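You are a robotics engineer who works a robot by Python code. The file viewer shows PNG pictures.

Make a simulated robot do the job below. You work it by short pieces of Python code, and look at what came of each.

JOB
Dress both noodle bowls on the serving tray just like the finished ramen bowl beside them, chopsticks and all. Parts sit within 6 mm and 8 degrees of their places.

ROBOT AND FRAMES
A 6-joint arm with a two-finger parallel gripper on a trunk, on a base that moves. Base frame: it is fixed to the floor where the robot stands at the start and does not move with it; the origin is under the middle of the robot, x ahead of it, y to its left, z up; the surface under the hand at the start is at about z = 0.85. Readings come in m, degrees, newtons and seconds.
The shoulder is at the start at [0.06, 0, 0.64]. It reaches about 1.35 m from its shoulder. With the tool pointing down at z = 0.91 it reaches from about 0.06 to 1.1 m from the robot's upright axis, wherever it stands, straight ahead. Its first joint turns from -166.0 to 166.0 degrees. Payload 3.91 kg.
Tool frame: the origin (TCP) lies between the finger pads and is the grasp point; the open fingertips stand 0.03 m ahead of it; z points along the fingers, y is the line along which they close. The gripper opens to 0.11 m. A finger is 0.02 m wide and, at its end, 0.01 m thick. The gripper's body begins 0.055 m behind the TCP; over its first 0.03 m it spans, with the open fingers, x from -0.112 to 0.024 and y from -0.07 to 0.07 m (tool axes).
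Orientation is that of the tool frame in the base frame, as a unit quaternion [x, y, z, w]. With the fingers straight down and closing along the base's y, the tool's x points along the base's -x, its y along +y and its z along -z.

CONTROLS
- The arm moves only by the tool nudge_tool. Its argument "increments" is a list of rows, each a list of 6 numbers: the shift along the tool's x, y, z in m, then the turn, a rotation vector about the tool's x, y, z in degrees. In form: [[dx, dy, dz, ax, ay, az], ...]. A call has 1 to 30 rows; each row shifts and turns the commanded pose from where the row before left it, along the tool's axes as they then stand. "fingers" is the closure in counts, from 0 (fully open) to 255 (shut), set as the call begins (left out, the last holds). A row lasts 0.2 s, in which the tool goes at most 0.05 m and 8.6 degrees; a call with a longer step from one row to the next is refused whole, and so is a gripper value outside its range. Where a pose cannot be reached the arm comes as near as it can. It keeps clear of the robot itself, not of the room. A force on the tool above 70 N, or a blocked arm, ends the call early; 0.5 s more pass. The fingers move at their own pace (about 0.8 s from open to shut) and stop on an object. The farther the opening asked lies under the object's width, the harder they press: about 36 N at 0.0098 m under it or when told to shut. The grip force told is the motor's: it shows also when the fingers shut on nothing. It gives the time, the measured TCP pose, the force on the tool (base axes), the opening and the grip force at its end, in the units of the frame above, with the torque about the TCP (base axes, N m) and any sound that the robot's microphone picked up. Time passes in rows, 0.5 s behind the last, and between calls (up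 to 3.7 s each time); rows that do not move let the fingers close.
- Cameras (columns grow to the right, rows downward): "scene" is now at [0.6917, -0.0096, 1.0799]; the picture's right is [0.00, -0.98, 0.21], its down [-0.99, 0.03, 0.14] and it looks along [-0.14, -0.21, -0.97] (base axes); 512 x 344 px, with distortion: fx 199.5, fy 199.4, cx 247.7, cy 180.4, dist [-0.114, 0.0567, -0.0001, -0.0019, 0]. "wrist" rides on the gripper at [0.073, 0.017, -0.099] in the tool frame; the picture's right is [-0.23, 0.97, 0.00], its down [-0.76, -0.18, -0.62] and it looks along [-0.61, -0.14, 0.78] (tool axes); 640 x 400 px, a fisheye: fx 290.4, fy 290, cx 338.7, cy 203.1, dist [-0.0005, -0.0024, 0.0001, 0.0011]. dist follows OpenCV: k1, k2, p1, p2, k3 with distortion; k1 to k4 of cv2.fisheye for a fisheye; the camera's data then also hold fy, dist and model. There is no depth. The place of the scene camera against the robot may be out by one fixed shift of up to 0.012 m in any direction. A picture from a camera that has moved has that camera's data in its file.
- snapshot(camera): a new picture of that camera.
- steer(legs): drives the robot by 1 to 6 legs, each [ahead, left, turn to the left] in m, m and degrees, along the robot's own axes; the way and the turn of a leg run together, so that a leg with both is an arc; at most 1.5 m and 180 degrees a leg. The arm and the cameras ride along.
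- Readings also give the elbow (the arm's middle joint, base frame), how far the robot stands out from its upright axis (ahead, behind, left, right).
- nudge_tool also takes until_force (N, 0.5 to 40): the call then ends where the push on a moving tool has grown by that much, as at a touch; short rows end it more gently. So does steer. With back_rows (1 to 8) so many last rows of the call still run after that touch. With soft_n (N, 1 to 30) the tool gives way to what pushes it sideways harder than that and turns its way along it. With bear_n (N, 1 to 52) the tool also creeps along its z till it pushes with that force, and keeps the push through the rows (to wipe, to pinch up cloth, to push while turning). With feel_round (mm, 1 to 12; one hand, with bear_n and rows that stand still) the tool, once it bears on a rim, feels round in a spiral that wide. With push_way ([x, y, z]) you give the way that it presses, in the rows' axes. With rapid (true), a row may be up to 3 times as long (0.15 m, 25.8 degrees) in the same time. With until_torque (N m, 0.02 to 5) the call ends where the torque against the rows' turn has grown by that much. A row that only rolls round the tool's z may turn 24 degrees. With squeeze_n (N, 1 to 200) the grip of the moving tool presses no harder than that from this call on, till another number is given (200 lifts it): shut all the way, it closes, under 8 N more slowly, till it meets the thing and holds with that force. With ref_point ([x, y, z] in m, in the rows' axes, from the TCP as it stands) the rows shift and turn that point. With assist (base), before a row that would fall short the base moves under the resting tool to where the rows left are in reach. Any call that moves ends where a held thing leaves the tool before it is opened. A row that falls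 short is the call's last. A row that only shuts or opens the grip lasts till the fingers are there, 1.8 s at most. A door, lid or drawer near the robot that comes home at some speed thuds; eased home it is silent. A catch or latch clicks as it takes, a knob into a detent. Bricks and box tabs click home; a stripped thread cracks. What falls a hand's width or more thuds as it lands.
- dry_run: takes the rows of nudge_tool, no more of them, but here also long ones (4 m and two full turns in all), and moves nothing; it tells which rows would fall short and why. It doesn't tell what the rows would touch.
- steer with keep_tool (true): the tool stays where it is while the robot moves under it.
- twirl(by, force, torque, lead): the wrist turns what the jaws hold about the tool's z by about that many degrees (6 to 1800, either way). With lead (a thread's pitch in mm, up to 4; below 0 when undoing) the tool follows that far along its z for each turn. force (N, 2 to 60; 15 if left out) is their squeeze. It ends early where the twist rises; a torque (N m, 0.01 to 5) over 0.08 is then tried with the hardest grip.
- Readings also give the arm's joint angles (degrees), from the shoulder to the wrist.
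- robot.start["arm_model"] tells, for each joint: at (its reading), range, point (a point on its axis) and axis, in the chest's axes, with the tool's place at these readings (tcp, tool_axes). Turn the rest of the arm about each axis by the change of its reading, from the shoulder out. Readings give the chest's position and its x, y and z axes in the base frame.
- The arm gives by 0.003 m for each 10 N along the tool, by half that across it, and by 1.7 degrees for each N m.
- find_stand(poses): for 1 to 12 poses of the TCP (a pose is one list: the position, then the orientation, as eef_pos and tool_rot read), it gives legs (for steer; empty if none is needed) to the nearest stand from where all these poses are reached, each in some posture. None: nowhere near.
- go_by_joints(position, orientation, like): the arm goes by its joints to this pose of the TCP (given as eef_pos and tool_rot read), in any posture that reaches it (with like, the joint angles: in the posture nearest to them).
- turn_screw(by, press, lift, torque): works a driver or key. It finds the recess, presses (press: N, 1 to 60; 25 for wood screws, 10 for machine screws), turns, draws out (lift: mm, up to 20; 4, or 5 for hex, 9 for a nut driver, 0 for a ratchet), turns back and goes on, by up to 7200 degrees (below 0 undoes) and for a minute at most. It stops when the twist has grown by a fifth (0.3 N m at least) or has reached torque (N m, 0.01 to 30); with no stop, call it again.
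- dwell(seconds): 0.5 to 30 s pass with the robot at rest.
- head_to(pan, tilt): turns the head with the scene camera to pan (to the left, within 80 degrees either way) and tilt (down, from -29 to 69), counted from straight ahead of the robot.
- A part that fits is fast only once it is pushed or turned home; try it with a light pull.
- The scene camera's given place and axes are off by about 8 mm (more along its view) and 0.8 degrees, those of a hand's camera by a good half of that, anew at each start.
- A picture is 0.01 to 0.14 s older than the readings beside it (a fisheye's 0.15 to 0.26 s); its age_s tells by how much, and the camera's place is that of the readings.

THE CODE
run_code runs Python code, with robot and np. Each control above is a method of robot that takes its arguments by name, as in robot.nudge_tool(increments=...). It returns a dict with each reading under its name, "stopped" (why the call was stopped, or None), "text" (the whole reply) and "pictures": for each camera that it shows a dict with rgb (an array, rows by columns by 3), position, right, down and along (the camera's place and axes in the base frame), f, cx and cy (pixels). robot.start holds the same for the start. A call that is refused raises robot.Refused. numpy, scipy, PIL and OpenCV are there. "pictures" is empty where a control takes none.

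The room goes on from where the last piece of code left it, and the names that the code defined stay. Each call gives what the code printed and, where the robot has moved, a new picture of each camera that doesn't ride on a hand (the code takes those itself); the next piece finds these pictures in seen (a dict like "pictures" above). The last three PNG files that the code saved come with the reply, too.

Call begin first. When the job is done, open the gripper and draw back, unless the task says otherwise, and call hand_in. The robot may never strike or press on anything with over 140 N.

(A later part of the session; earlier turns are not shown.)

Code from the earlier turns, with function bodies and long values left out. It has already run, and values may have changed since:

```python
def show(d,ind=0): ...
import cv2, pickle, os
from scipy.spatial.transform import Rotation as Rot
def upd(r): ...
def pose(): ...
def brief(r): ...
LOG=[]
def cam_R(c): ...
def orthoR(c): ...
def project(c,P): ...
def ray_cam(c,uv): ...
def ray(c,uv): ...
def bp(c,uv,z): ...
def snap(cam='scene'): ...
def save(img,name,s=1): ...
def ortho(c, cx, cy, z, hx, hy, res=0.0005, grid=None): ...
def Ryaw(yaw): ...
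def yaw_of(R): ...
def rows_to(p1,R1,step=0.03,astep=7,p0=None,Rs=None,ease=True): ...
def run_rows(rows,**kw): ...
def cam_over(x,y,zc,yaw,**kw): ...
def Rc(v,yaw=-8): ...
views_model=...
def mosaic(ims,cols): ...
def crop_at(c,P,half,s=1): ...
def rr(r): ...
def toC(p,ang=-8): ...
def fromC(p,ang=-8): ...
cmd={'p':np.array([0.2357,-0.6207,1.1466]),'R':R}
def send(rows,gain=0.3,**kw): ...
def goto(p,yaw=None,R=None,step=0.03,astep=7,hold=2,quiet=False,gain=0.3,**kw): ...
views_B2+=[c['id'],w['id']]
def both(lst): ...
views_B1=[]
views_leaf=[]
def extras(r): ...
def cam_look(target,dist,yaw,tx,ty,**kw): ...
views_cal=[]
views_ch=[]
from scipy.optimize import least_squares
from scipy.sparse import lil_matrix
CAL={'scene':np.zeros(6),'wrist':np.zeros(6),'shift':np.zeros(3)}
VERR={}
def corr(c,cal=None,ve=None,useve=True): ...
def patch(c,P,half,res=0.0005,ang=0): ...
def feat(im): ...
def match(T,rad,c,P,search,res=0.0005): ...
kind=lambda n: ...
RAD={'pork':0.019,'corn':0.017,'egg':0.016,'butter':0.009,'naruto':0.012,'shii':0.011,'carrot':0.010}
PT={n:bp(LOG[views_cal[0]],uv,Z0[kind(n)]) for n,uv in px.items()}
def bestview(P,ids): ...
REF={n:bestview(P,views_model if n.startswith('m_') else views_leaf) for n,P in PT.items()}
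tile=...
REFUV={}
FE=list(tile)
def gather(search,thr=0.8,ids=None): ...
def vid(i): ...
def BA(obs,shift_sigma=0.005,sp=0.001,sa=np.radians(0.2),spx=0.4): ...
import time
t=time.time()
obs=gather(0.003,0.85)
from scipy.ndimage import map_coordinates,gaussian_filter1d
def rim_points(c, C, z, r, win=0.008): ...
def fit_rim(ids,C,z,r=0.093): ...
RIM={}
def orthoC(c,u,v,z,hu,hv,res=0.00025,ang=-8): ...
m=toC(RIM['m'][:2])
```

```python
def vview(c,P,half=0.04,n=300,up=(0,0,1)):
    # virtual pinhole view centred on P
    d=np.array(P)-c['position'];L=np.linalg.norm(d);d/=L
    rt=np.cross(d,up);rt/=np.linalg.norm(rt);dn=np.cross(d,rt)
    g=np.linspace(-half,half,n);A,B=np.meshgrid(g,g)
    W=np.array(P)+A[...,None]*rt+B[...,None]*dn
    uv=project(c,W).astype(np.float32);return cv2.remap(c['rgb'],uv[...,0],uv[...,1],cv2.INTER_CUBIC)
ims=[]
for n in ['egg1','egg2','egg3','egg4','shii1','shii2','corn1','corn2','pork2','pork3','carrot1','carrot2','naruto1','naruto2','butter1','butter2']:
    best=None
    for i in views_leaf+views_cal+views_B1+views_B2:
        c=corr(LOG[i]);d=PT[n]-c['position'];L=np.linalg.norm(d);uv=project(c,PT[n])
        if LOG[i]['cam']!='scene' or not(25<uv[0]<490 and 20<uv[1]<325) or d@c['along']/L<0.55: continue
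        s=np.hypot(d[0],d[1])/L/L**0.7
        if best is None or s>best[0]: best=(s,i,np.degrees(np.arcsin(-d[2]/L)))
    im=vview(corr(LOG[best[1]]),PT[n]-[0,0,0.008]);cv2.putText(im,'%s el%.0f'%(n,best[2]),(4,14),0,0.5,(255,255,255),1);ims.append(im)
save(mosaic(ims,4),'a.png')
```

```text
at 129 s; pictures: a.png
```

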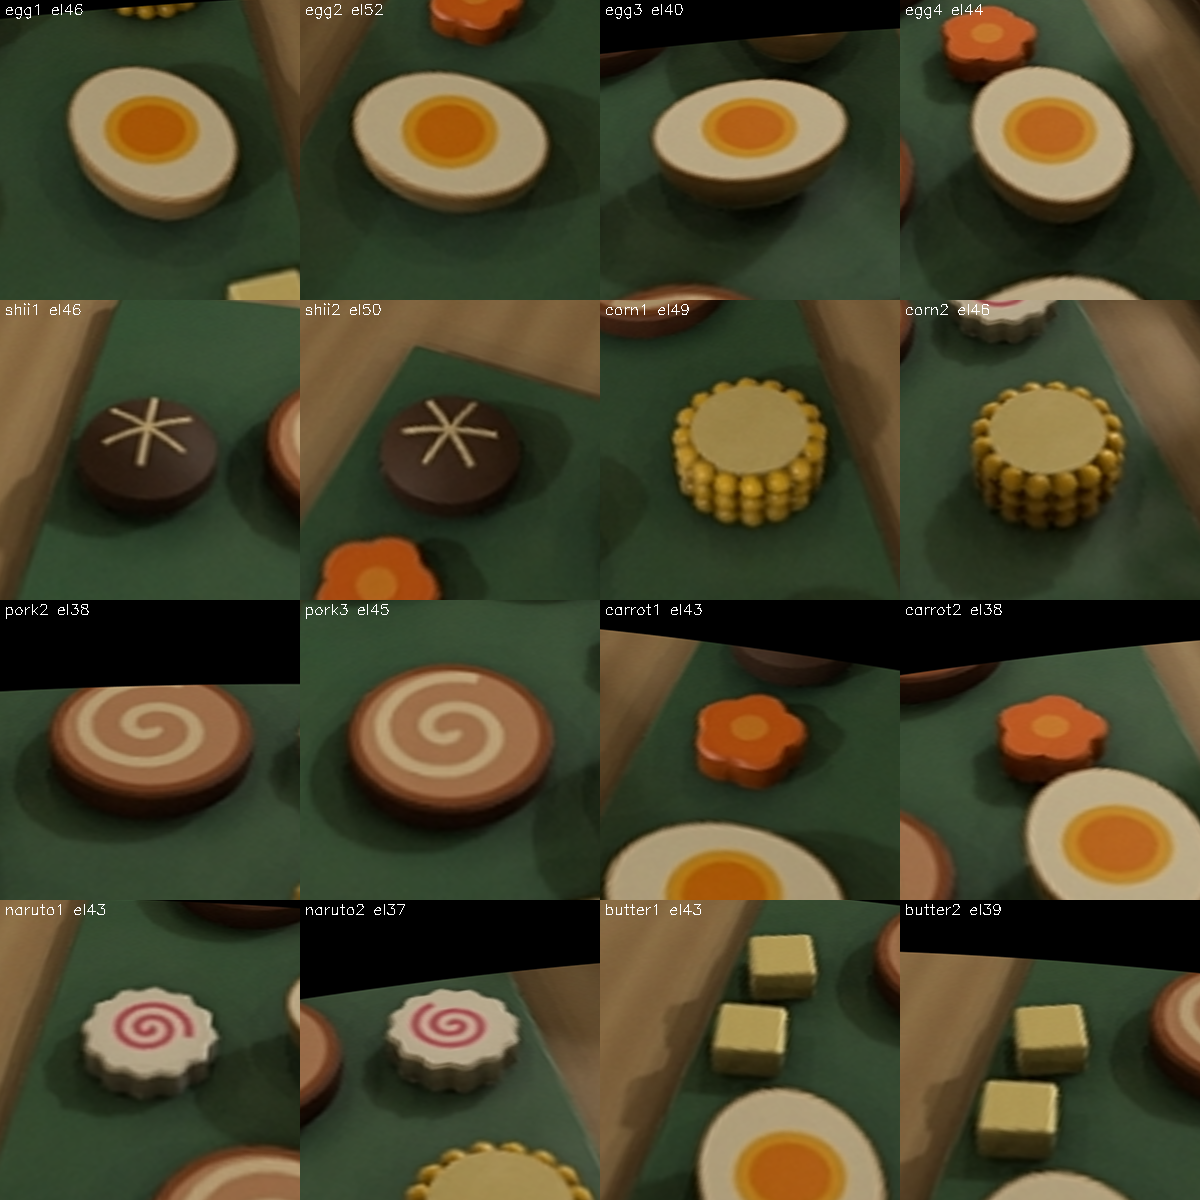

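```python
REF['m_pork1']=12;REF['m_pork2']=12
for n,q in (('m_pork1',[0.419-0.0475,-0.6779+0.030,0.9173]),('m_pork2',[0.419-0.0485,-0.6779-0.0305,0.9173])): PT[n]=fromC(q)
ims=[]
names=['m_egg1','m_egg2','egg1','egg2','egg3','egg4','m_pork1','m_pork2','pork1','pork2','pork3','pork4','m_naruto1','naruto1','naruto2','m_carrot1','carrot1','carrot2','m_shii1','shii1','shii2','m_butter1','butter1','butter2','corn1','corn2']
for n in names:
    im=patch(corr(LOG[REF[n]]),PT[n],0.03,0.00025,-8)[0].copy()
    cv2.drawMarker(im,(120,120),(0,255,255),cv2.MARKER_CROSS,10,1);cv2.putText(im,n,(4,14),0,0.5,(255,255,255),1);ims.append(im)
save(mosaic(ims,6),'a.png')
def outline(c,P,r0,r1,sign=-1,chan=lambda im:im.mean(2),n=90):
    g=chan(c['rgb'].astype(float));ds=np.arange(r0,r1,0.0001);out=[]
    for t in np.arange(n)*2*np.pi/n:
        W=np.stack([P[0]+ds*np.cos(t),P[1]+ds*np.sin(t),np.full_like(ds,P[2])],-1);uv=project(c,W)
        pr=map_coordinates(g,[uv[:,1],uv[:,0]],order=3);d=sign*gaussian_filter1d(pr,3,order=1);k=d.argmax();out.append(W[k,:2])
    return np.array(out)
def fit_egg(c,P):
    O=outline(c,P,0.015,0.03,-1,lambda im:im[...,2])
    Y=outline(c,P,0.008,0.015,1,lambda im:im[...,2])
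    sy=least_squares(lambda y:(np.linalg.norm(Y-y[:2],axis=1)-y[2])*1000,[P[0],P[1],0.012],loss='soft_l1',f_scale=0.2,x_scale=0.001).x
    U,S,Vt=np.linalg.svd(O-O.mean(0));a0=np.arctan2(Vt[0,1],Vt[0,0])
    def f(x):
        d=O-x[:2];a=d@[np.cos(x[2]),np.sin(x[2])];b=d@[-np.sin(x[2]),np.cos(x[2])]
        return (np.hypot(a/x[3],b/(x[4]*(1-x[5]*a/x[3])))-1)*22
    s=least_squares(f,[P[0],P[1],a0,0.025,0.019,0],loss='soft_l1',f_scale=0.2,x_scale=[.001,.001,.05,.001,.001,.02]);x=s.x
    if x[5]<0: x[2]+=np.pi;x[5]*=-1
    yo=(sy[:2]-x[:2])@np.array([[np.cos(x[2]),-np.sin(x[2])],[np.sin(x[2]),np.cos(x[2])]])
    return x,yo,np.median(np.abs(s.fun))
for n in names[:6]:
    ids=[i for i in (views_model if n.startswith('m_') else views_leaf)[::2] if np.linalg.norm(LOG[i]['position'][:2]-PT[n][:2])<0.1][:4]
    for i in ids:
        x,yo,e=fit_egg(corr(LOG[i]),PT[n]);print(n,i,toC(x[:2]),'angC %.1f'%((np.degrees(x[2])+8+180)%360-180),'a,b',(x[3:5]*1000).round(1),'k %.3f'%x[5],'yolk',(yo*1000).round(2),e.round(2))
```

```text
m_egg1 10 [ 0.4791 -0.6701] angC -171.6 a,b [25.7 19.6] k 0.001 yolk [-0.37 -0.08] 0.1
m_egg1 12 [ 0.4789 -0.6698] angC 9.2 a,b [25.8 19.5] k 0.007 yolk [0.38 0.14] 0.14
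m_egg1 14 [ 0.4795 -0.6706] angC -170.4 a,b [25.7 19.7] k 0.007 yolk [-0.49 -0.01] 0.09
m_egg1 18 [ 0.4794 -0.6702] angC -172.9 a,b [26.2 19.4] k 0.032 yolk [-0.63 -0.03] 0.11
m_egg2 10 [ 0.4631 -0.72  ] angC -43.4 a,b [25.3 19.7] k 0.001 yolk [0.11 0.04] 0.07
m_egg2 12 [ 0.463  -0.7197] angC -42.2 a,b [25.4 19.7] k 0.003 yolk [0.2  0.06] 0.1
m_egg2 18 [ 0.4635 -0.7207] angC -42.5 a,b [25.7 20. ] k 0.004 yolk [0.11 0.24] 0.13
m_egg2 20 [ 0.4629 -0.7197] angC -42.9 a,b [25.3 19.6] k 0.007 yolk [0.18 0.05] 0.1
egg1 48 [0.8641 0.0236] angC 114.7 a,b [25.6 19.7] k 0.005 yolk [ 0.01 -0.2 ] 0.07
egg1 50 [0.8638 0.0238] angC 113.0 a,b [25.6 19.9] k 0.021 yolk [ 0.3  -0.38] 0.07
egg2 46 [0.7985 0.087 ] angC -1.2 a,b [25.4 19.4] k 0.001 yolk [0.14 0.1 ] 0.07
egg2 48 [0.7988 0.0871] angC 178.7 a,b [25.6 19.7] k 0.006 yolk [-0.07 -0.21] 0.08
egg3 52 [ 0.8055 -0.1433] angC 8.2 a,b [25.7 19.6] k 0.003 yolk [0.21 0.05] 0.06
egg4 52 [ 0.7814 -0.2078] angC -87.4 a,b [25.6 19.6] k 0.001 yolk [0.07 0.15] 0.07
egg4 54 [ 0.7813 -0.2074] angC -88.3 a,b [25.4 19.6] k 0.003 yolk [0.06 0.18] 0.08
at 129 s; pictures: a.png
```

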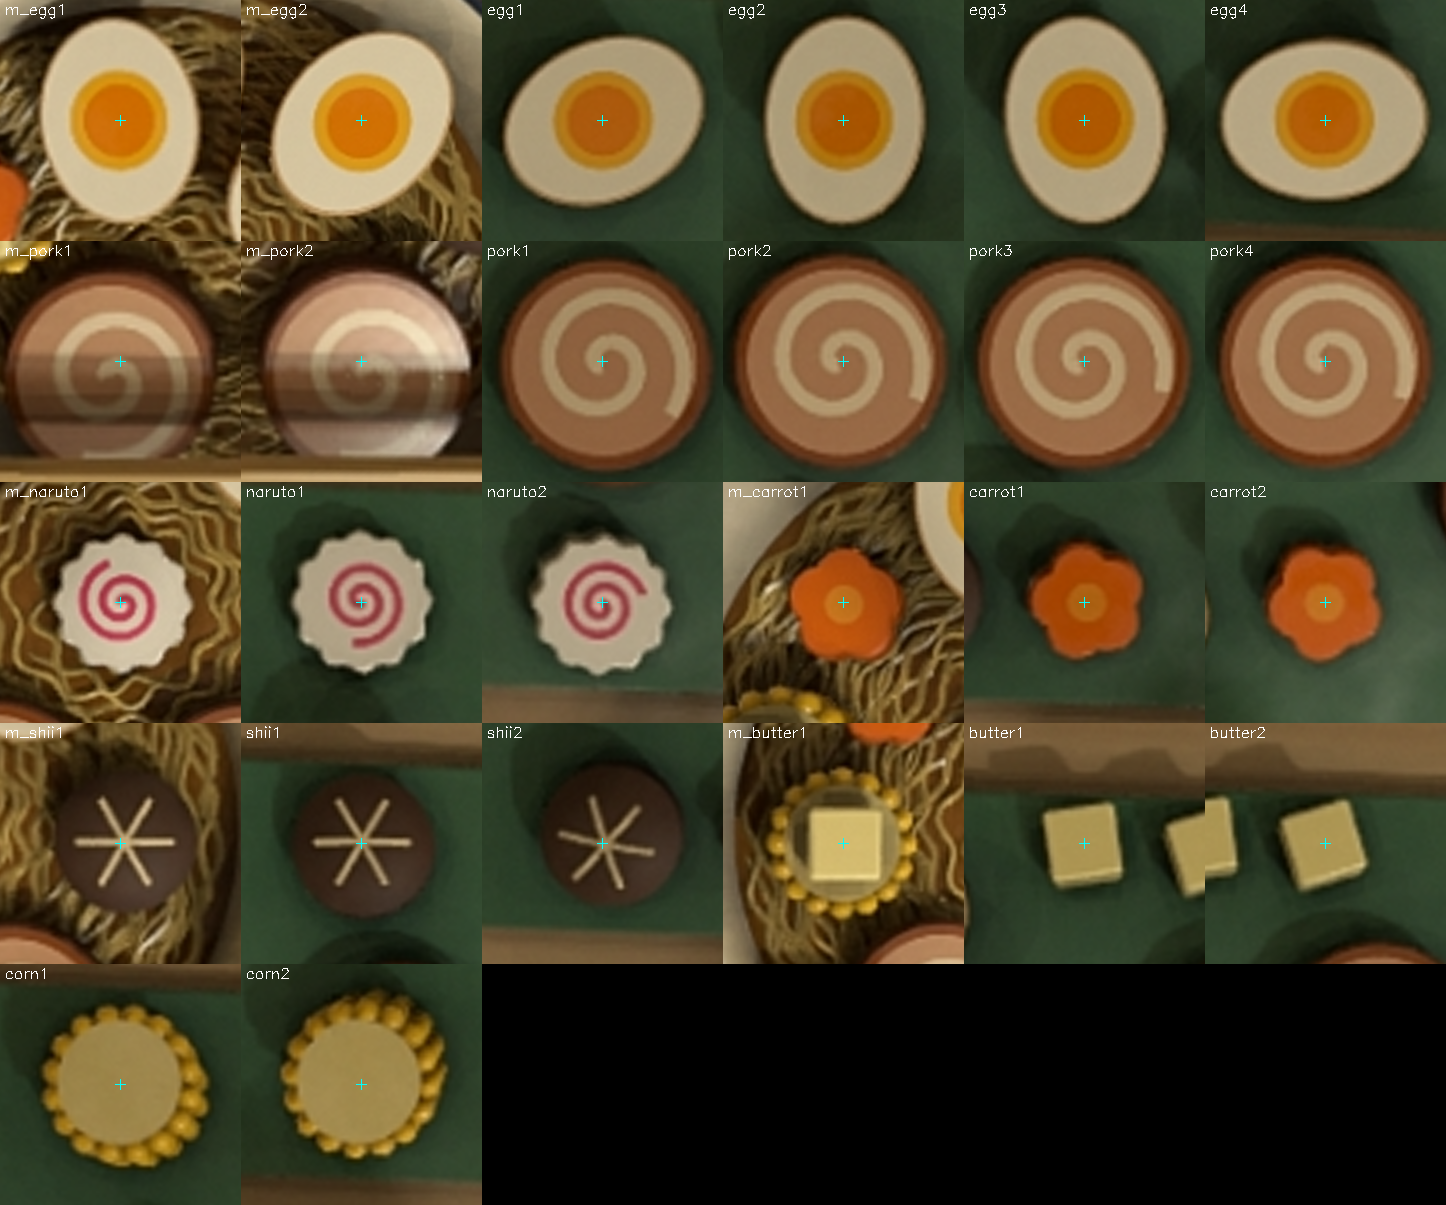

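```python
from scipy.optimize import minimize
def circfit(O):
    return least_squares(lambda y:(np.linalg.norm(O-y[:2],axis=1)-y[2])*1000,[*O.mean(0),0.02],loss='soft_l1',f_scale=0.2,x_scale=0.001).x
TPL={}
def mk(k,n,cen,rad,ang=0):
    c=corr(LOG[REF[n]]);P=np.array([cen[0],cen[1],PT[n][2]])
    TPL[k]=dict(c=c,P=P,rad=rad,ang=ang);print(k,n,((P-PT[n])*1000).round(1))
c=corr(LOG[REF['pork2']]);x=circfit(outline(c,PT['pork2'],0.0205,0.025,-1,lambda im:im[...,1]));print(x);mk('pork','pork2',x,0.0235)
c=corr(LOG[REF['naruto1']]);O=outline(c,PT['naruto1'],0.013,0.021,-1,lambda im:im[...,0],n=180);x=circfit(O);print(x);mk('naruto','naruto1',x,0.0135)
c=corr(LOG[REF['carrot2']]);x=circfit(outline(c,PT['carrot2'],0.003,0.008,-1,lambda im:im[...,1]));print(x);mk('carrot','carrot2',x,0.0155)
O=outline(c,np.r_[x[:2],PT['carrot2'][2]],0.009,0.017,-1,lambda im:im[...,0],n=180);rr_=np.linalg.norm(O-x[:2],axis=1);print('carrot r',rr_.min(),rr_.max())
th=np.arange(180)*2*np.pi/180;ph=np.angle((rr_*np.exp(5j*th)).sum())/5;TPL['carrot']['ang']=np.degrees(ph)
mk('shii','shii1',PT['shii1'],0.014)
c=corr(LOG[REF['butter1']]);O=outline(c,PT['butter1'],0.006,0.015,-1,lambda im:im[...,0],n=180);rect=cv2.minAreaRect((O*1000).astype(np.float32));print(rect)
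mk('butter','butter1',np.array(rect[0])/1000,0.0125,rect[2])
c=corr(LOG[REF['corn1']]);x=circfit(outline(c,PT['corn1'],0.013,0.018,-1,lambda im:im[...,2]));print(x);mk('corn','corn1',x,0.0185)
c=corr(LOG[REF['egg3']]);x,_,_=fit_egg(c,PT['egg3']);mk('egg','egg3',x,0.026,np.degrees(x[2]))
SYM={'pork':360,'naruto':360,'carrot':72,'shii':60,'butter':90,'corn':20,'egg':180}
def fimg(c,k):
    key='f_'+k
    src=LOG[c['id']]
    if key not in src:
        f=c['rgb'].astype(np.float32)+12
        if k=='pork': g=np.log(f[...,1]);g=g
        elif k=='naruto': g=np.log(f[...,1])
        elif k=='carrot': g=np.log(f[...,0]/f[...,1])
        elif k=='shii': g=f[...,1]
        elif k=='egg': g=f[...,2]
        elif k=='corn': g=np.log(f[...,2]/f[...,0])
        else: g=f[...,0]
        src[key]=g
    return src[key]
def samp(c,k,P,ang,rad,res=0.0005,hp=False):
    n=int(round(rad/res))+4;g=np.arange(-n,n+1)*res;X,Y=np.meshgrid(g,g,indexing='ij');ca,sa=np.cos(np.radians(ang)),np.sin(np.radians(ang))
    W=np.stack([P[0]+ca*X-sa*Y,P[1]+sa*X+ca*Y,np.full_like(X,P[2])],-1);uv=project(c,W)
    I=map_coordinates(fimg(c,k),[uv[...,1],uv[...,0]],order=1,mode='nearest').astype(np.float32)
    I=cv2.GaussianBlur(I,(0,0),1.0)
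    if hp: I=I-cv2.GaussianBlur(I,(0,0),4.0)
    M=X**2+Y**2<=rad**2
    if k=='egg': M=(X/0.0275)**2+(Y/0.0215)**2<=1
    v=I[M];v=v-v.mean();return v/(np.linalg.norm(v)+1e-9)
def est(c,k,P,ang=None,rad=None,hp=None,span=None):
    t=TPL[k];rad=rad or t['rad'];hp=(k in('pork',)) if hp is None else hp
    T=samp(t['c'],k,t['P'],t['ang'],rad,hp=hp)
    f=lambda x:-samp(c,k,[P[0]+x[0]/1000,P[1]+x[1]/1000,P[2]],x[2]*5,rad,hp=hp)@T
    angs=np.arange(0,SYM[k],SYM[k]/ (24 if SYM[k]==360 else 6)) if ang is None else [ang]
    sp=span if span is not None else 2
    cand=sorted([(f([dx,dy,a/5]),dx,dy,a/5) for a in angs for dx in np.arange(-sp,sp+.1,2) for dy in np.arange(-sp,sp+.1,2)])[:2]
    best=min([minimize(f,s[1:],method='Nelder-Mead',options=dict(xatol=0.03,fatol=1e-4,initial_simplex=np.array(s[1:])+np.vstack([np.zeros(3),np.eye(3)]))) for s in cand],key=lambda r:r.fun)
    x=best.x;return np.array([P[0]+x[0]/1000,P[1]+x[1]/1000,P[2]]),x[2]*5,-best.fun
def wrap(a,s=360): return (a+s/2)%s-s/2
def near_views(P,ids,d=0.11,nmax=4):
    L=[(np.linalg.norm(LOG[i]['position'][:2]-P[:2])/(LOG[i]['position'][2]-P[2]),i) for i in ids if LOG[i]['cam']=='scene']
    return [i for s,i in sorted(L) if s<0.55][:nmax]
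OBJ={}
for n in names:
    k=kind(n);res=[]
    ids=near_views(PT[n],views_model if n.startswith('m_') else views_leaf+views_cal[:2])
    if n.startswith('m_pork'): ids=[12,14,18,26]
    for i in ids: res.append(est(corr(LOG[i]),k,PT[n],rad=0.016 if n.startswith('m_pork') else (0.0115 if n=='m_butter1' else None),span=4 if n.startswith('m_pork') else 2))
    P=np.median([r[0] for r in res],0);a0=max(res,key=lambda r:r[2])[1];a=a0+np.median([wrap(r[1]-a0,SYM[k]) for r in res])
    OBJ[n]=dict(k=k,P=P,a=wrap(a,SYM[k]))
    print(n,toC(P),'ang %.1f'%OBJ[n]['a'],[(((r[0]-P)[:2]*1000).round(1).tolist(),round(wrap(r[1]-a,SYM[k]),1),round(float(r[2]),2)) for r in res])
```

```text
[ 0.8141 -0.1887  0.0233]
pork pork2 [0.  0.8 0. ]
[ 0.8385 -0.2565  0.0169]
naruto naruto1 [ 0.1 -0.2  0. ]
[ 0.7384 -0.3685  0.0048]
carrot carrot2 [-0.   0.3  0. ]
carrot r 0.011499999999999943 0.014799999999999978
shii shii1 [0. 0. 0.]
((872.4149169921875, -151.2299041748047), (18.202056884765625, 19.91205596923828), 89.72383117675781)
butter butter1 [-0.5  0.3  0. ]
[ 0.8822 -0.0153  0.0155]
corn corn1 [0.6 0.3 0. ]
egg egg3 [ 0.1 -0.2  0. ]
m_egg1 [ 0.4792 -0.67    0.9263] ang -0.0 [([-0.1, 0.1], np.float64(-0.0), 0.99), ([0.1, -0.2], np.float64(0.1), 0.99), ([-0.2, 0.1], np.float64(0.0), 0.99), ([0.2, -0.1], np.float64(-0.0), 0.99)]
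m_egg2 [ 0.4633 -0.7202  0.9262] ang -50.4 [([0.2, -0.4], np.float64(0.2), 0.99), ([-0.1, 0.1], np.float64(-0.2), 0.99), ([-0.2, 0.4], np.float64(-0.0), 0.99), ([0.1, -0.1], np.float64(0.0), 0.99)]
egg1 [0.8641 0.0234 0.8782] ang -72.3 [([0.1, 0.0], np.float64(0.6), 0.99), ([0.0, 0.6], np.float64(-0.3), 0.99), ([-0.0, -0.1], np.float64(0.0), 0.99)]
egg2 [0.7987 0.0871 0.8782] ang -9.2 [([0.2, 0.1], np.float64(-0.2), 1.0), ([-0.2, -0.1], np.float64(0.2), 0.99)]
egg3 [ 0.8054 -0.1434  0.8783] ang 0.1 [([0.1, 0.0], np.float64(0.1), 1.0), ([-0.1, -0.0], np.float64(-0.1), 1.0)]
egg4 [ 0.7816 -0.2079  0.8783] ang 85.6 [([0.0, 0.3], np.float64(0.1), 0.99), ([-0.0, 0.0], np.float64(0.0), 0.99), ([0.0, -0.0], np.float64(-0.1), 0.99)]
m_pork1 [ 0.3676 -0.6453  0.9173] ang -87.6 [([-0.0, 0.2], np.float64(-0.4), 0.81), ([0.0, -0.0], np.float64(0.4), 0.74), ([-0.5, 0.0], np.float64(2.3), 0.84), ([0.3, -0.4], np.float64(-0.9), 0.78)]
m_pork2 [ 0.3672 -0.7101  0.9173] ang -86.6 [([0.1, 0.4], np.float64(0.7), 0.7), ([-0.1, -0.2], np.float64(-0.7), 0.74), ([-0.6, -0.4], np.float64(0.9), 0.78), ([0.2, 0.2], np.float64(-0.8), 0.71)]
pork1 [0.86   0.1925 0.8697] ang -13.2 [([0.0, 0.0], np.float64(0.0), 0.97)]
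pork2 [ 0.8325 -0.0741  0.8692] ang 0.1 [([-0.1, -0.1], np.float64(-0.0), 0.98), ([0.0, 0.5], np.float64(0.0), 1.0), ([0.3, 0.0], np.float64(0.1), 0.99)]
pork3 [ 0.8435 -0.2213  0.8693] ang 5.9 [([-0.1, 0.3], np.float64(0.0), 0.99), ([0.2, -0.2], np.float64(0.1), 0.99), ([0.0, 0.0], np.float64(-0.1), 0.99)]
pork4 [ 0.8096 -0.3187  0.8695] ang -0.0 [([-0.0, -0.3], np.float64(0.1), 0.99), ([0.0, 0.3], np.float64(-0.1), 0.99)]
m_naruto1 [ 0.4191 -0.6776  0.9173] ang -152.3 [([-0.0, -0.0], np.float64(-1.0), 0.99), ([0.4, 0.0], np.float64(-0.1), 0.99), ([0.0, -0.1], np.float64(0.9), 0.99), ([-0.1, 0.1], np.float64(0.1), 1.0)]
naruto1 [ 0.8659 -0.1372  0.8693] ang -0.0 [([0.2, -0.1], np.float64(-0.0), 1.0), ([-0.1, -0.1], np.float64(0.1), 0.98), ([0.1, 0.5], np.float64(-0.1), 1.0), ([-0.3, 0.1], np.float64(0.0), 1.0)]
naruto2 [ 0.7761 -0.0707  0.8692] ang 116.0 [([-0.1, -0.3], np.float64(-0.7), 0.98), ([0.0, 0.3], np.float64(0.0), 0.99), ([0.2, 0.0], np.float64(0.3), 1.0)]
m_carrot1 [ 0.4565 -0.6313  0.9175] ang -10.2 [([-0.1, -0.0], np.float64(-1.3), 0.89), ([0.7, -0.6], np.float64(2.6), 0.89), ([-0.3, 0.0], np.float64(0.0), 0.91), ([0.1, 0.0], np.float64(-0.0), 0.91)]
carrot1 [0.7871 0.1481 0.8691] ang 4.3 [([0.0, 0.0], np.float64(0.0), 0.99)]
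carrot2 [ 0.7826 -0.263   0.8694] ang 19.8 [([0.1, 0.8], np.float64(0.1), 1.0), ([-0.1, -0.8], np.float64(-0.1), 0.94)]
m_shii1 [ 0.4148 -0.7389  0.924 ] ang -0.1 [([-0.1, -0.7], np.float64(0.0), 0.99), ([0.0, 0.1], np.float64(0.0), 0.97), ([-0.0, 0.4], np.float64(-0.0), 0.98), ([0.0, -0.1], np.float64(-0.2), 0.97)]
shii1 [ 0.8667 -0.3086  0.8763] ang -0.0 [([0.0, -0.3], np.float64(0.0), 1.0), ([-0.0, 0.3], np.float64(-0.0), 0.99)]
shii2 [0.7879 0.1929 0.8758] ang -11.7 [([0.0, 0.0], np.float64(0.0), 0.98)]
m_butter1 [ 0.4154 -0.6176  0.9361] ang -8.5 [([-0.1, 0.1], np.float64(-0.2), 0.94), ([-0.0, -0.1], np.float64(0.2), 0.96), ([0.4, -0.3], np.float64(0.1), 0.95), ([0.0, 0.1], np.float64(-0.1), 0.95)]
butter1 [ 0.885  -0.0285  0.8694] ang 0.1 [([0.0, 0.2], np.float64(-0.3), 1.0), ([-0.3, -0.8], np.float64(0.0), 0.99), ([0.5, 0.0], np.float64(1.1), 0.96)]
butter2 [ 0.8838 -0.0606  0.8695] ang 8.7 [([0.0, 1.0], np.float64(0.7), 0.97), ([-0.1, 0.0], np.float64(-0.5), 0.92), ([0.3, -0.5], np.float64(0.0), 0.96)]
corn1 [0.8754 0.1077 0.878 ] ang -0.6 [([0.3, -0.1], np.float64(0.6), 1.0), ([-0.3, 0.1], np.float64(-0.6), 0.92)]
corn2 [0.7858 0.0024 0.8777] ang 6.4 [([-0.1, -0.3], np.float64(0.0), 0.93), ([0.0, 0.3], np.float64(0.1), 0.93), ([0.1, 0.0], np.float64(-0.7), 0.86)]
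at 129 s; pictures: none, as the robot has not moved
```

```python
def soup_points(c,C,z,r,win):
    g=c['rgb'][...,2].astype(float);th=np.radians(np.arange(0,360,4));ds=np.arange(-win,win,0.0002);out=[]
    for t in th:
        P=np.stack([C[0]+(r+ds)*np.cos(t),C[1]+(r+ds)*np.sin(t),np.full_like(ds,z)],-1);uv=project(c,P)
        if uv.min()<2 or uv[:,0].max()>g.shape[1]-3 or uv[:,1].max()>g.shape[0]-3: continue
        pr=map_coordinates(g,[uv[:,1],uv[:,0]],order=1);d=gaussian_filter1d(pr,2,order=1);k=d[3:-3].argmax()+3
        if d[k]>2.0: out.append(uv[k])
    return np.array(out)
for b,ids in ((1,views_B1[::2]),(2,views_B2[::2])):
    x=np.array([RIM[b][0],RIM[b][1],0.908,0.083])
    for win in (0.007,0.004,0.003):
        cs=[corr(LOG[i]) for i in ids];pts=[soup_points(c,x[:2],x[2],x[3],win) for c in cs]
        s=least_squares(lambda x:np.concatenate([np.linalg.norm(bp(c,p,x[2])[:,:2]-x[:2],axis=1)-x[3] for c,p in zip(cs,pts) if len(p)>3])*1000,x,loss='soft_l1',f_scale=0.3,x_scale=0.001);x=s.x
    print('soup',b,x,np.median(np.abs(s.fun)))
def sweep(ids,P,half,zs,ang=-8):
    cs=[corr(LOG[i]) for i in ids];out=[]
    for z in zs:
        V=[]
        for c in cs:
            im,ok=patch(c,[P[0],P[1],z],half,0.0005,ang)
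            if ok.all():
                v=feat(im).reshape(-1,3);v=(v-v.mean(0)).ravel();V.append(v/np.linalg.norm(v))
        V=np.array(V);n=len(V);out.append(((V@V.T).sum()-n)/(n*n-n) if n>1 else -1)
    k=int(np.argmax(out));return round(float(zs[k]),4),round(out[k],2),n
zs=np.arange(0.895,0.925,0.0005)
for b,ids in ((1,views_B1[::2]),(2,views_B2[::2])):
    print('noodles',b,[sweep(ids,RIM[b][:2]+d,0.012,zs) for d in ([0,0],[0.03,0],[-0.06,0],[0,0.06],[0,-0.06],[0.06,0])])
zs=np.arange(0.84,0.87,0.0005)
for q in ([0.755,0.222],[0.905,0.218],[0.745,-0.378],[0.885,-0.383]):
    print('leaf corner',q,sweep(views_leaf[::2]+views_cal[::2],fromC(q),0.012,zs))
save(orthoC(corr(LOG[74]),0.8,-0.06,0.859,0.22,0.45,0.0007),'a.png')
zs=np.arange(0.925,0.955,0.0005)
print('chop slit',sweep([10,14,16,18,20,26],fromC([0.352,-0.598]),0.005,zs),sweep([10,14,16,18,20,26],fromC([0.352,-0.775]),0.007,zs))
save(mosaic([orthoC(corr(LOG[i]),0.353,-0.678,0.94,0.02,0.125,0.0002) for i in (10,14,16,18,20,26)],1),'b.png')
```

```text
soup 1 [ 0.5888 -0.0881  0.9144  0.0788] 1.3062267235628007
soup 2 [ 0.5547 -0.3152  0.915   0.0789] 1.3016124135899199
noodles 1 [(0.9115, np.float32(0.91), 4), (0.912, np.float32(0.93), 4), (0.912, np.float32(0.89), 4), (0.912, np.float32(0.89), 4), (0.9125, np.float32(0.9), 4), (0.912, np.float32(0.86), 4)]
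noodles 2 [(0.9115, np.float32(0.91), 5), (0.9125, np.float32(0.91), 5), (0.912, np.float32(0.87), 5), (0.912, np.float32(0.9), 5), (0.9125, np.float32(0.88), 5), (0.912, np.float32(0.85), 5)]
leaf corner [0.755, 0.222] (0.855, np.float32(0.99), 7)
leaf corner [0.905, 0.218] (0.8595, np.float32(0.91), 7)
leaf corner [0.745, -0.378] (0.859, np.float32(0.98), 9)
leaf corner [0.885, -0.383] (0.8585, np.float32(0.95), 7)
chop slit (0.9345, np.float32(0.83), 6) (0.9335, np.float32(0.8), 5)
at 129 s; pictures: a.png, b.png
```

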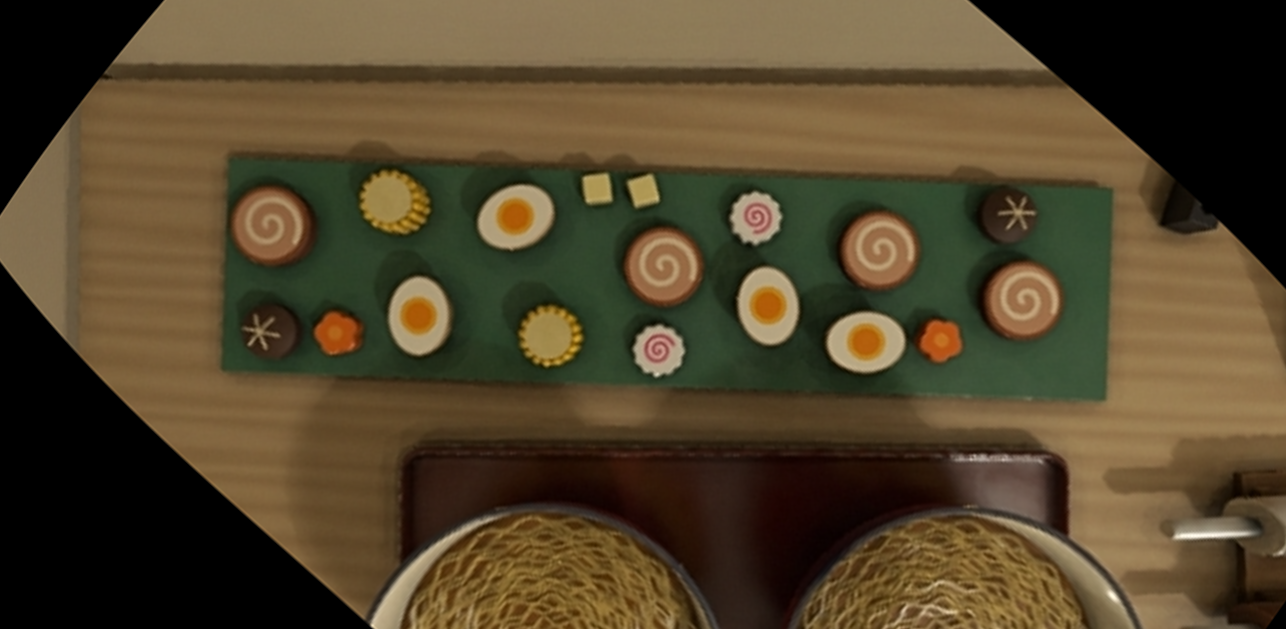

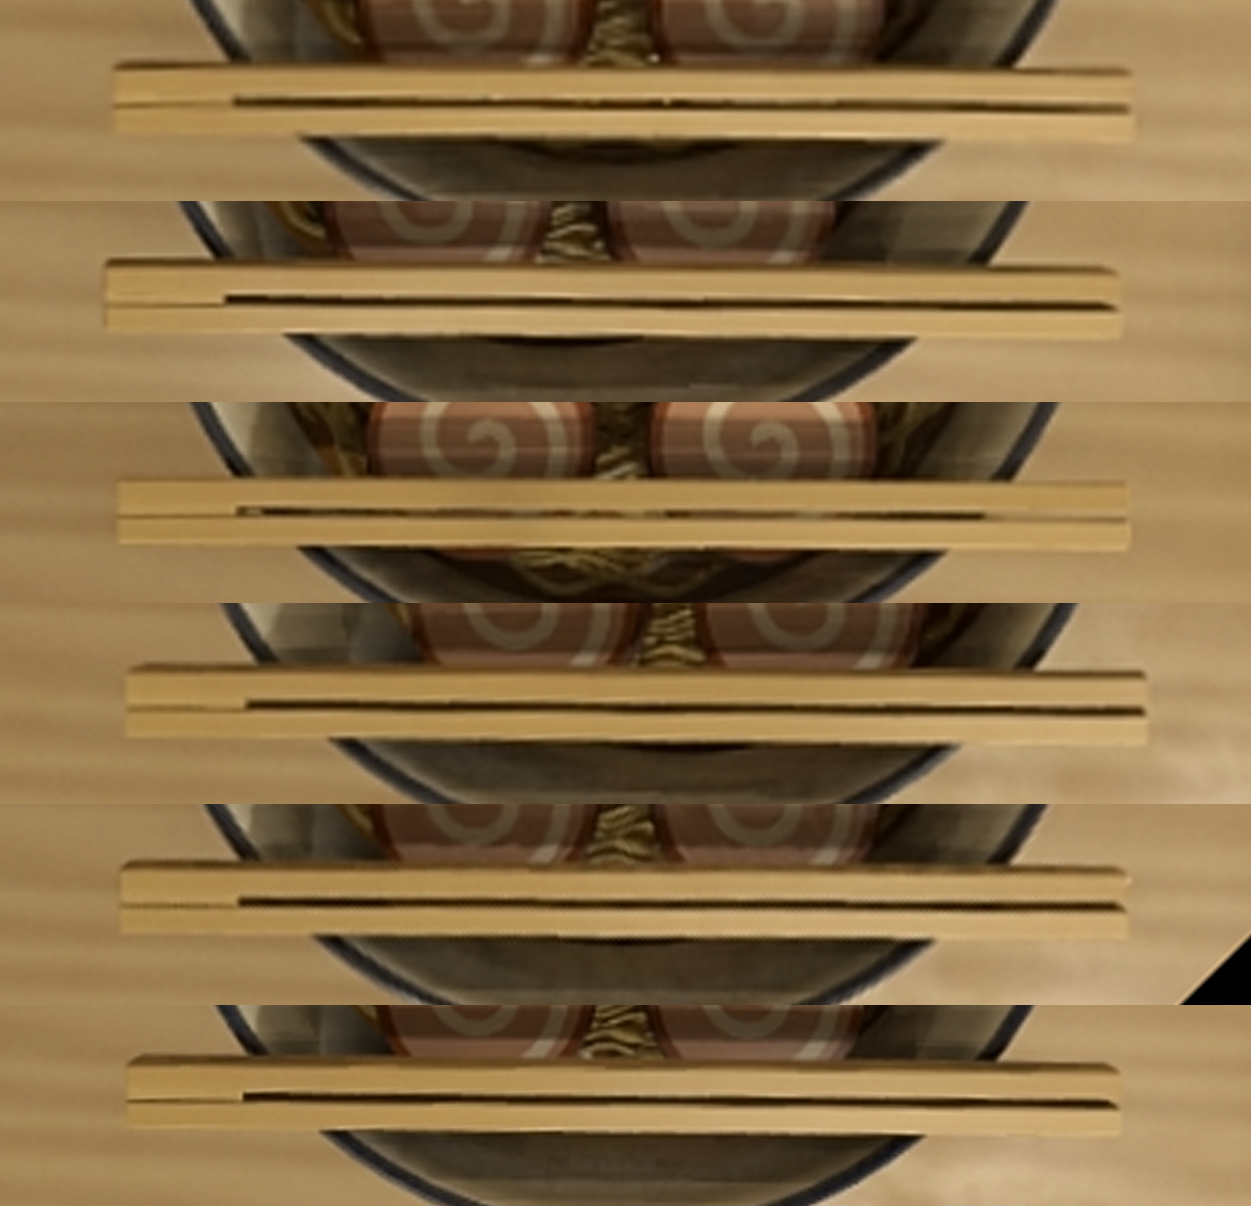

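```python
def toolplane(c,axis,val,a_rng,b_rng,res=0.0001):
    R=Rot.from_quat(c['tq'])
    A,B=np.meshgrid(np.arange(*a_rng,res),np.arange(*b_rng,res))
    if axis=='x': L=np.stack([np.full_like(A,val),A,B],-1)
    elif axis=='y': L=np.stack([A,np.full_like(A,val),B],-1)
    else: L=np.stack([A,B,np.full_like(A,val)],-1)
    W=c['tcp']+L@R.as_matrix().T
    uv=project(c,W).astype(np.float32);im=cv2.remap(c['rgb'],uv[...,0],uv[...,1],cv2.INTER_CUBIC)
    ov=im.copy()
    for a in np.arange(np.ceil(a_rng[0]/0.01)*0.01,a_rng[1],0.01):
        k=int(round((a-a_rng[0])/res));cv2.line(ov,(k,0),(k,im.shape[0]),(0,255,255),1);cv2.putText(ov,'%d'%round(a*1000),(k+2,12),0,0.45,(0,255,255),1)
    for b in np.arange(np.ceil(b_rng[0]/0.01)*0.01,b_rng[1],0.01):
        k=int(round((b-b_rng[0])/res));cv2.line(ov,(0,k),(im.shape[1],k),(0,255,255),1);cv2.putText(ov,'%d'%round(b*1000),(2,k-2),0,0.45,(0,255,255),1)
    return cv2.addWeighted(ov,0.5,im,0.5,0)
print([(i,LOG[i]['head']) for i in range(10)])
w=corr(LOG[47])
save(mosaic([toolplane(corr(LOG[2]),'x',-0.009,(-0.09,-0.04),(-0.04,0.04)),toolplane(w,'x',0.009,(-0.09,-0.04),(-0.04,0.04)),toolplane(w,'x',0.009,(0.04,0.09),(-0.04,0.04))],3),'a.png')
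save(mosaic([toolplane(w,'y',-0.055,(-0.03,0.03),(-0.05,0.04)),toolplane(w,'y',0.055,(-0.03,0.03),(-0.05,0.04))],2),'b.png')
```

```text
[(0, [-0.1, -0.1]), (1, [-55.0, 15.1]), (2, [-32.6, 31.2]), (3, [-32.6, 31.2]), (4, [-29.9, 10.0]), (5, [-0.2, 0.1]), (6, [0.0, -28.6]), (7, [0.0, 0.1]), (8, [0.0, 0.1]), (9, [0.0, 0.1])]
at 129 s; pictures: a.png, b.png
```

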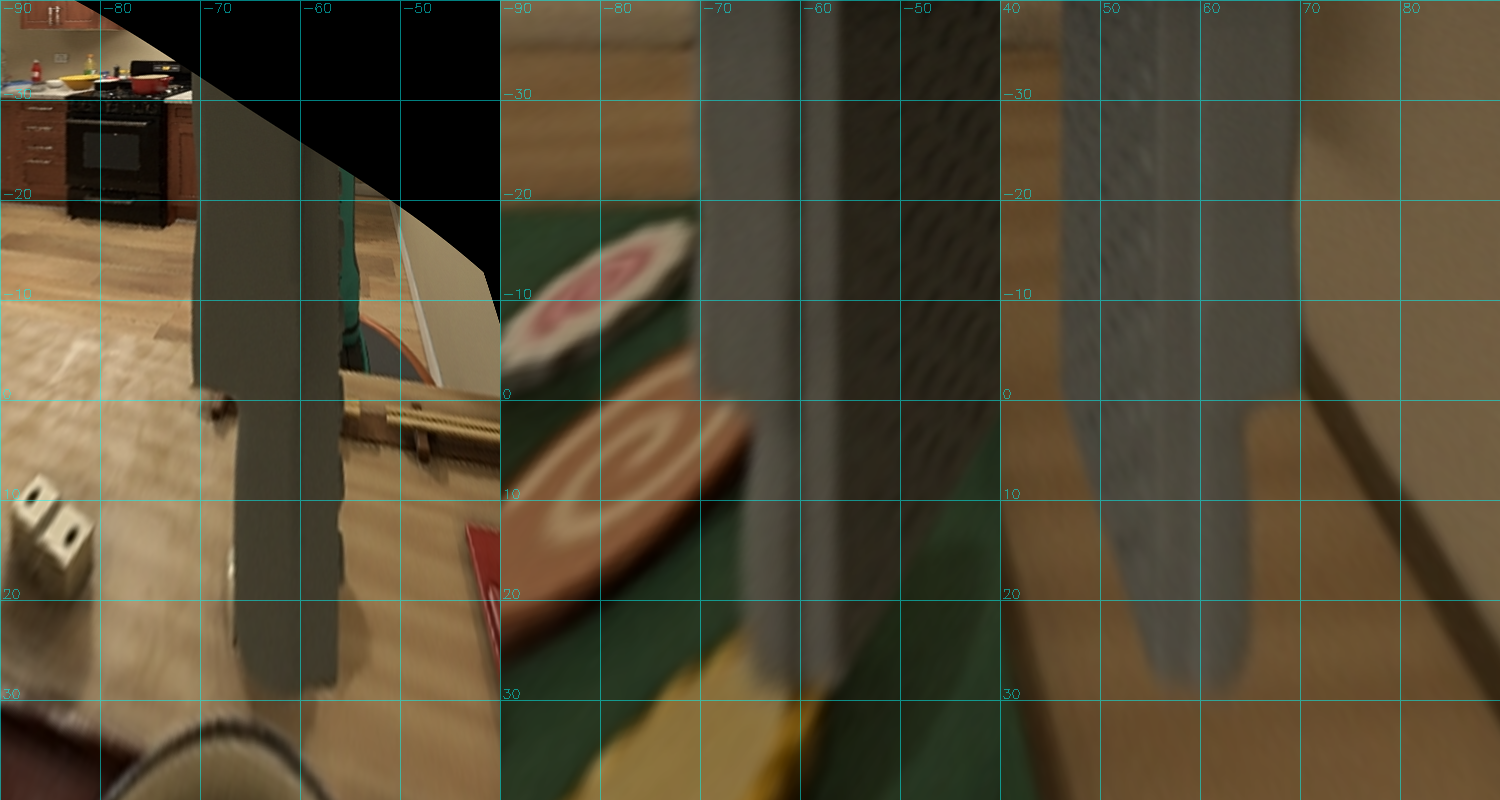

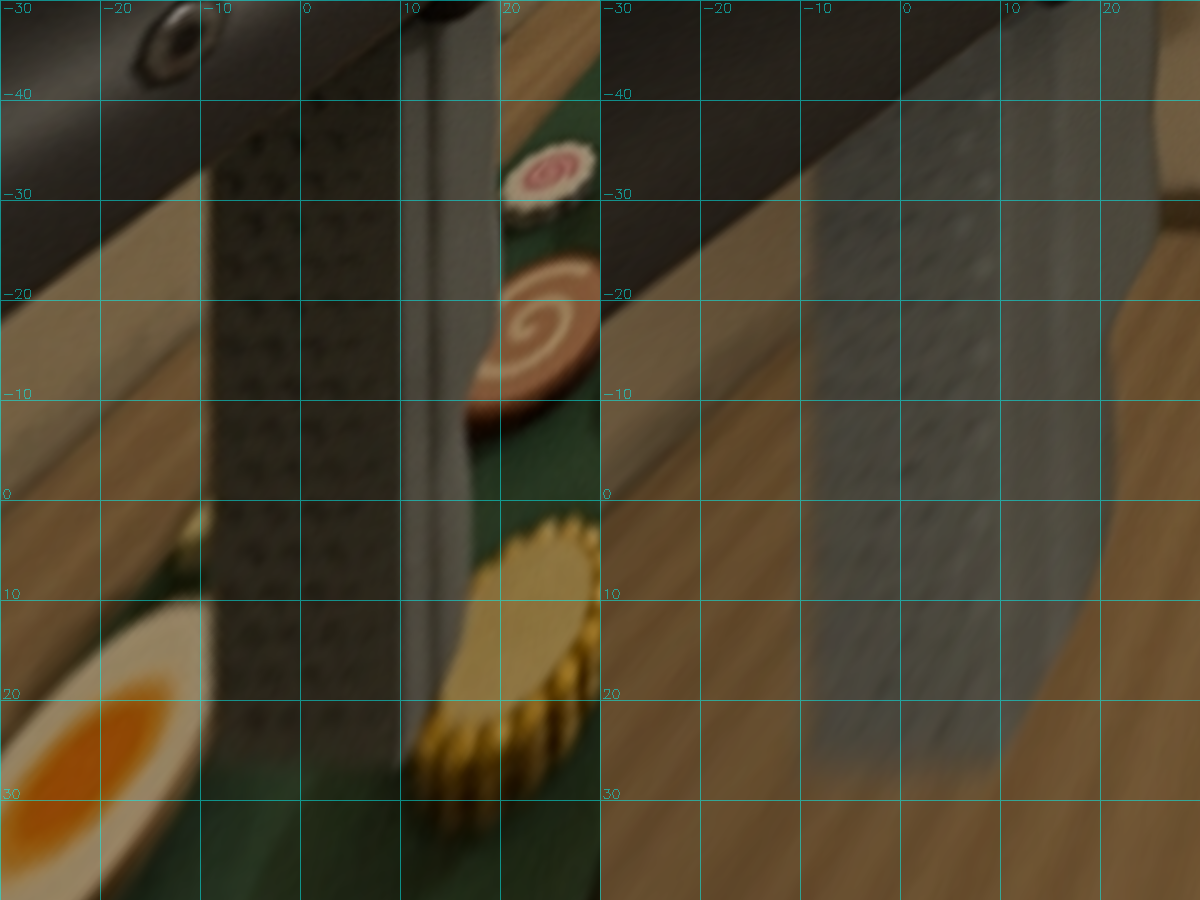

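```python
goto(fromC([0.45,0.05,1.19]),-8)
SUP=[]
def sup(R,p=(0.62,-0.12,1.19)):
    r=goto(p,R=R,quiet=True,astep=8.4,hold=1)
    hd=np.radians(r['robot x, y, heading'][2]);d=np.array([np.cos(hd),np.sin(hd),0]);b=np.array(r['robot x, y, heading'][:2]+[0])
    h=r['stands out'][0]-d@(cmd['p']-b);dl=cmd['R'].inv().apply(d);SUP.append((dl,h));print(dl.round(2),'h %.3f'%h,r['joint angles'][4:],r['stopped'] or '')
for yaw in [0,15,30,45,60,75,90,105,120,135,150,170]: sup(Ryaw(yaw))
for yaw in [0,-30,-45,-60,-75,-90,-105,-120,-135,-150,-170]: sup(Ryaw(yaw))
```

```text
t 131.7 pos [0.4526, -0.013, 1.1893] yaw -8.0 res [ 0.   0.1 -0.7] [-0.01 -0.11 -0.02] F [-0.5, 0.2, 0.1] gap 0.1098 gf 0.1 j [103.8, 6.1] 
[-1.  0. -0.] h 0.127 [0.1, 102.7, -12.2] 
[-0.97 -0.26  0.  ] h 0.132 [0.2, 102.4, -27.3] 
[-0.87 -0.5   0.  ] h 0.128 [-0.2, 102.2, -42.2] 
[-0.71 -0.7   0.  ] h 0.115 [0.1, 102.6, -57.1] 
[-0.5  -0.86 -0.  ] h 0.094 [0.1, 102.6, -72.1] 
[-0.26 -0.97  0.  ] h 0.071 [0.0, 102.3, -87.1] 
[-0. -1.  0.] h 0.070 [0.0, 102.4, -102.1] 
[ 0.25 -0.97 -0.  ] h 0.071 [0.1, 102.5, -117.0] 
[ 0.5  -0.87 -0.  ] h 0.068 [0.1, 102.5, -132.2] 
[ 0.7  -0.71  0.  ] h 0.061 [-0.1, 102.4, -147.1] 
[ 0.86 -0.5   0.  ] h 0.081 [0.0, 102.4, -162.2] 
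   >> ["out of reach, approached as far as the arm can: row 2 (row 2: the arm would meet the robot's body; short by 0.0 m and 7.0 degrees)"]
[ 0.96 -0.28  0.  ] h 0.082 [0.0, 102.5, -162.8] 
[-1.    0.07 -0.  ] h 0.131 [0.1, 102.5, 1.4] 
[-0.84  0.54  0.  ] h 0.118 [0.2, 102.2, 27.2] 
[-0.68  0.73  0.  ] h 0.105 [0.2, 102.3, 39.1] 
[-0.48  0.88 -0.  ] h 0.085 [0.0, 102.6, 52.5] 
[-0.24  0.97 -0.  ] h 0.071 [-0.2, 102.5, 66.0] 
[0.02 1.   0.  ] h 0.071 [-0.1, 102.3, 80.2] 
[0.27 0.96 0.  ] h 0.070 [-0.1, 102.3, 94.6] 
[ 0.51  0.86 -0.  ] h 0.079 [-0.1, 102.4, 109.0] 
[ 0.71  0.7  -0.  ] h 0.091 [-0.1, 102.6, 123.6] 
[ 0.87  0.49 -0.  ] h 0.098 [0.0, 102.6, 138.3] 
[ 0.99  0.17 -0.  ] h 0.102 [0.2, 102.5, 158.0]
at 158 s; pictures: scene
```

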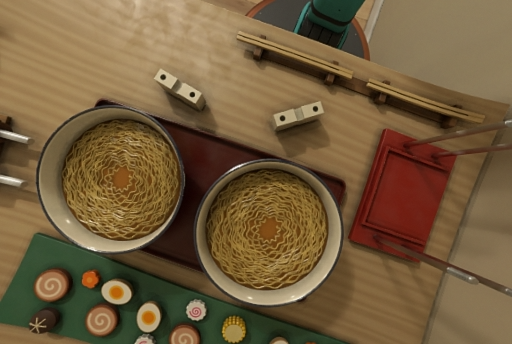

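```python
def send(rows,gain=0.3,**kw):
    r=None
    for i in range(0,len(rows),30):
        part=rows[i:i+30]
        r=upd(robot.nudge_tool(increments=part,**kw))
        p,R=cmd['p'],cmd['R']
        for row in part:
            p=p+R.apply(row[:3]);R=R*Rot.from_rotvec(np.radians(row[3:]))
        pm,Rm=pose()
        last=(i+30>=len(rows))
        r['res']=pm-p; r['ares']=np.degrees((Rm*R.inv()).as_rotvec())
        if 'out of reach' in r['text'] and not r['stopped']: r['stopped']='short'
        if not r['stopped'] and last and (np.linalg.norm(r['res'])>0.006 or np.linalg.norm(r['ares'])>2): r['stopped']='mismatch'
        if r['stopped']:
            cmd['p'],cmd['R']=pm,Rm;print('STOPPED',r['stopped']);break
        g=gain if last else 0
        cmd['p']=p+g*(pm-p);cmd['R']=Rot.from_rotvec(g*(Rm*R.inv()).as_rotvec())*R
    return r
cmd['p'],cmd['R']=pose()
def tilt(yaw,a): return Rot.from_euler('y',-a,degrees=True)*Ryaw(yaw)
P_=(0.62,-0.12,1.12)
for yaw,a in [(-170,-15),(-170,15),(-170,25),(-90,20),(-90,-15),(0,-15),(0,15),(0,25),(0,0)]:
    sup(tilt(yaw,a),P_)
```

```text
STOPPED short
   >> ["out of reach, approached as far as the arm can: row 2 (row 2: the arm would meet the robot's body; short by 0.016 m and 3.0 degrees)"]
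[ 0.98  0.17 -0.07] h 0.109 [-0.7, 104.2, 158.1] short
[0.95 0.16 0.26] h 0.070 [3.1, 79.3, 156.8] 
[0.89 0.15 0.42] h 0.044 [6.2, 68.6, 154.9] 
[0.   0.94 0.34] h 0.073 [4.8, 74.1, 75.9] 
[ 0.01  0.97 -0.26] h 0.108 [-3.0, 109.2, 78.5] 
[-0.97  0.   -0.26] h 0.150 [-3.0, 109.2, -11.6] 
[-0.97  0.    0.26] h 0.113 [3.5, 79.8, -13.4] 
[-0.91  0.    0.42] h 0.098 [6.5, 69.1, -15.2] 
[-1.  0.  0.] h 0.127 [0.2, 94.7, -12.0]
at 172 s; pictures: scene
```

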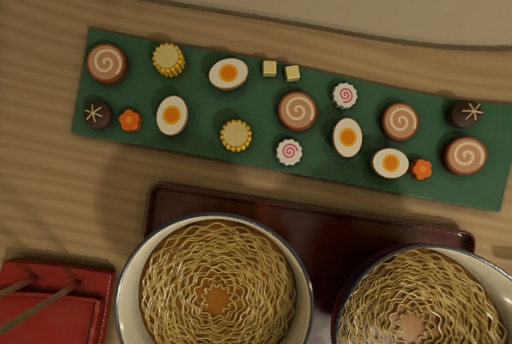

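```python
def tri(obs):
    A=np.zeros((3,3));b=np.zeros(3);L=[]
    for i,uv in obs:
        c=corr(LOG[i]);d=ray(c,uv)[0];M=np.eye(3)-np.outer(d,d);A+=M;b+=M@c['position'];L.append((M,c['position']))
    P=np.linalg.solve(A,b);return P,[round(np.linalg.norm(M@(P-p))*1000,1) for M,p in L]
# wall shadow boundary
for axis,line,ids in (('u',-0.05,[0,50,52,58,64,70,74]),('v',0.72,[0,46,48,62,64,72,44])):
    rows=[]
    for i in ids:
        c=corr(LOG[i]);ds=np.arange(0.94,1.01,0.0002) if axis=='u' else np.arange(0.31,0.39,0.0002)
        prs=[]
        for o in np.linspace(-0.02,0.02,9):
            W=np.stack([ds,np.full_like(ds,line+o),np.full_like(ds,0.855)],-1) if axis=='u' else np.stack([np.full_like(ds,line+o+0.08),ds,np.full_like(ds,0.855)],-1)
            uv=project(c,fromC(W));prs.append(map_coordinates(c['rgb'].mean(2),[uv[:,1],uv[:,0]],order=1))
        d=gaussian_filter1d(np.mean(prs,0),3,order=1)
        cp=toC(c['position']);print(axis,i,cp.round(3),'edge %.4f'%ds[d.argmin()],'band end %.4f'%ds[d.argmax()],uv[0].round(),uv[-1].round())
h=lambda x,y:((x+0.5)/2-0.5,(y+0.5)/2-0.5)
print(views_ch)
print('rod near right tip',[ (toC(P),e) for P,e in [tri([(82,h(2,265)),(84,h(358,268))])]])
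print('rod bases',[toC(bp(corr(LOG[84]),h(*q),0.865)) for q in [(345,310),(420,312),(355,88),(427,86)]])
print('rod far right tip',[(toC(P),e) for P,e in [tri([(0,h(347,536)),(44,(4,83))])]])
save(mosaic([orthoC(corr(LOG[i]),0.31,0.10,0.875,0.05,0.26,0.0004) for i in (82,83,84,85)],1),'a.png')
zs=np.arange(0.855,0.9,0.0005)
save(orthoC(corr(LOG[56]),0.85,-0.42,0.855,0.15,0.15,0.0004),'b.png')
```

```text
u 0 [0.689 0.11  1.272] edge 0.9632 band end 0.9730 [325.  76.] [329.  46.]
u 50 [ 0.84  -0.041  1.05 ] edge 0.9638 band end 0.9738 [234.  79.] [235.  13.]
u 52 [ 0.841 -0.141  1.051] edge 0.9640 band end 0.9740 [138.  81.] [140.  14.]
u 58 [ 0.79 -0.08  1.13] edge 0.9638 band end 0.9740 [210.  72.] [211.  25.]
u 64 [ 0.68  -0.081  1.136] edge 0.9628 band end 0.9676 [217. 105.] [219.  78.]
u 70 [ 0.798 -0.071  1.111] edge 0.9630 band end 0.9732 [136. 209.] [ 85. 208.]
u 74 [ 0.791 -0.075  1.191] edge 0.9640 band end 0.9756 [168. 130.] [142. 101.]
v 0 [0.689 0.11  1.272] edge 0.3424 band end 0.3536 [161. 105.] [126. 100.]
v 46 [0.839 0.159 1.049] edge 0.3386 band end 0.3442 [ 96. 196.] [ 13. 196.]
v 48 [0.841 0.059 1.05 ] edge 0.3100 band end 0.3100 [-13. 197.] [-174.  200.]
v 62 [ 0.789 -0.192  1.106] edge 0.3356 band end 0.3552 [ 93. 163.] [ 75. 163.]
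v 64 [ 0.68  -0.081  1.136] edge 0.3100 band end 0.3100 [ -5. 161.] [-87. 158.]
v 72 [ 0.784 -0.073  1.111] edge 0.3100 band end 0.3100 [422. 424.] [502. 523.]
v 44 [0.598 0.04  1.131] edge 0.3100 band end 0.3100 [192. -65.] [ 138. -126.]
[82, 83, 84, 85]
rod near right tip [(array([0.3832, 0.1889, 1.0074]), [np.float64(0.5), np.float64(0.5)])]
rod bases [array([0.3846, 0.2464, 0.865 ]), array([0.3835, 0.1902, 0.865 ]), array([0.5562, 0.2442, 0.865 ]), array([0.5581, 0.189 , 0.865 ])]
rod far right tip [(array([0.5549, 0.1876, 1.0104]), [np.float64(1.5), np.float64(1.5)])]
at 172 s; pictures: a.png, b.png
```

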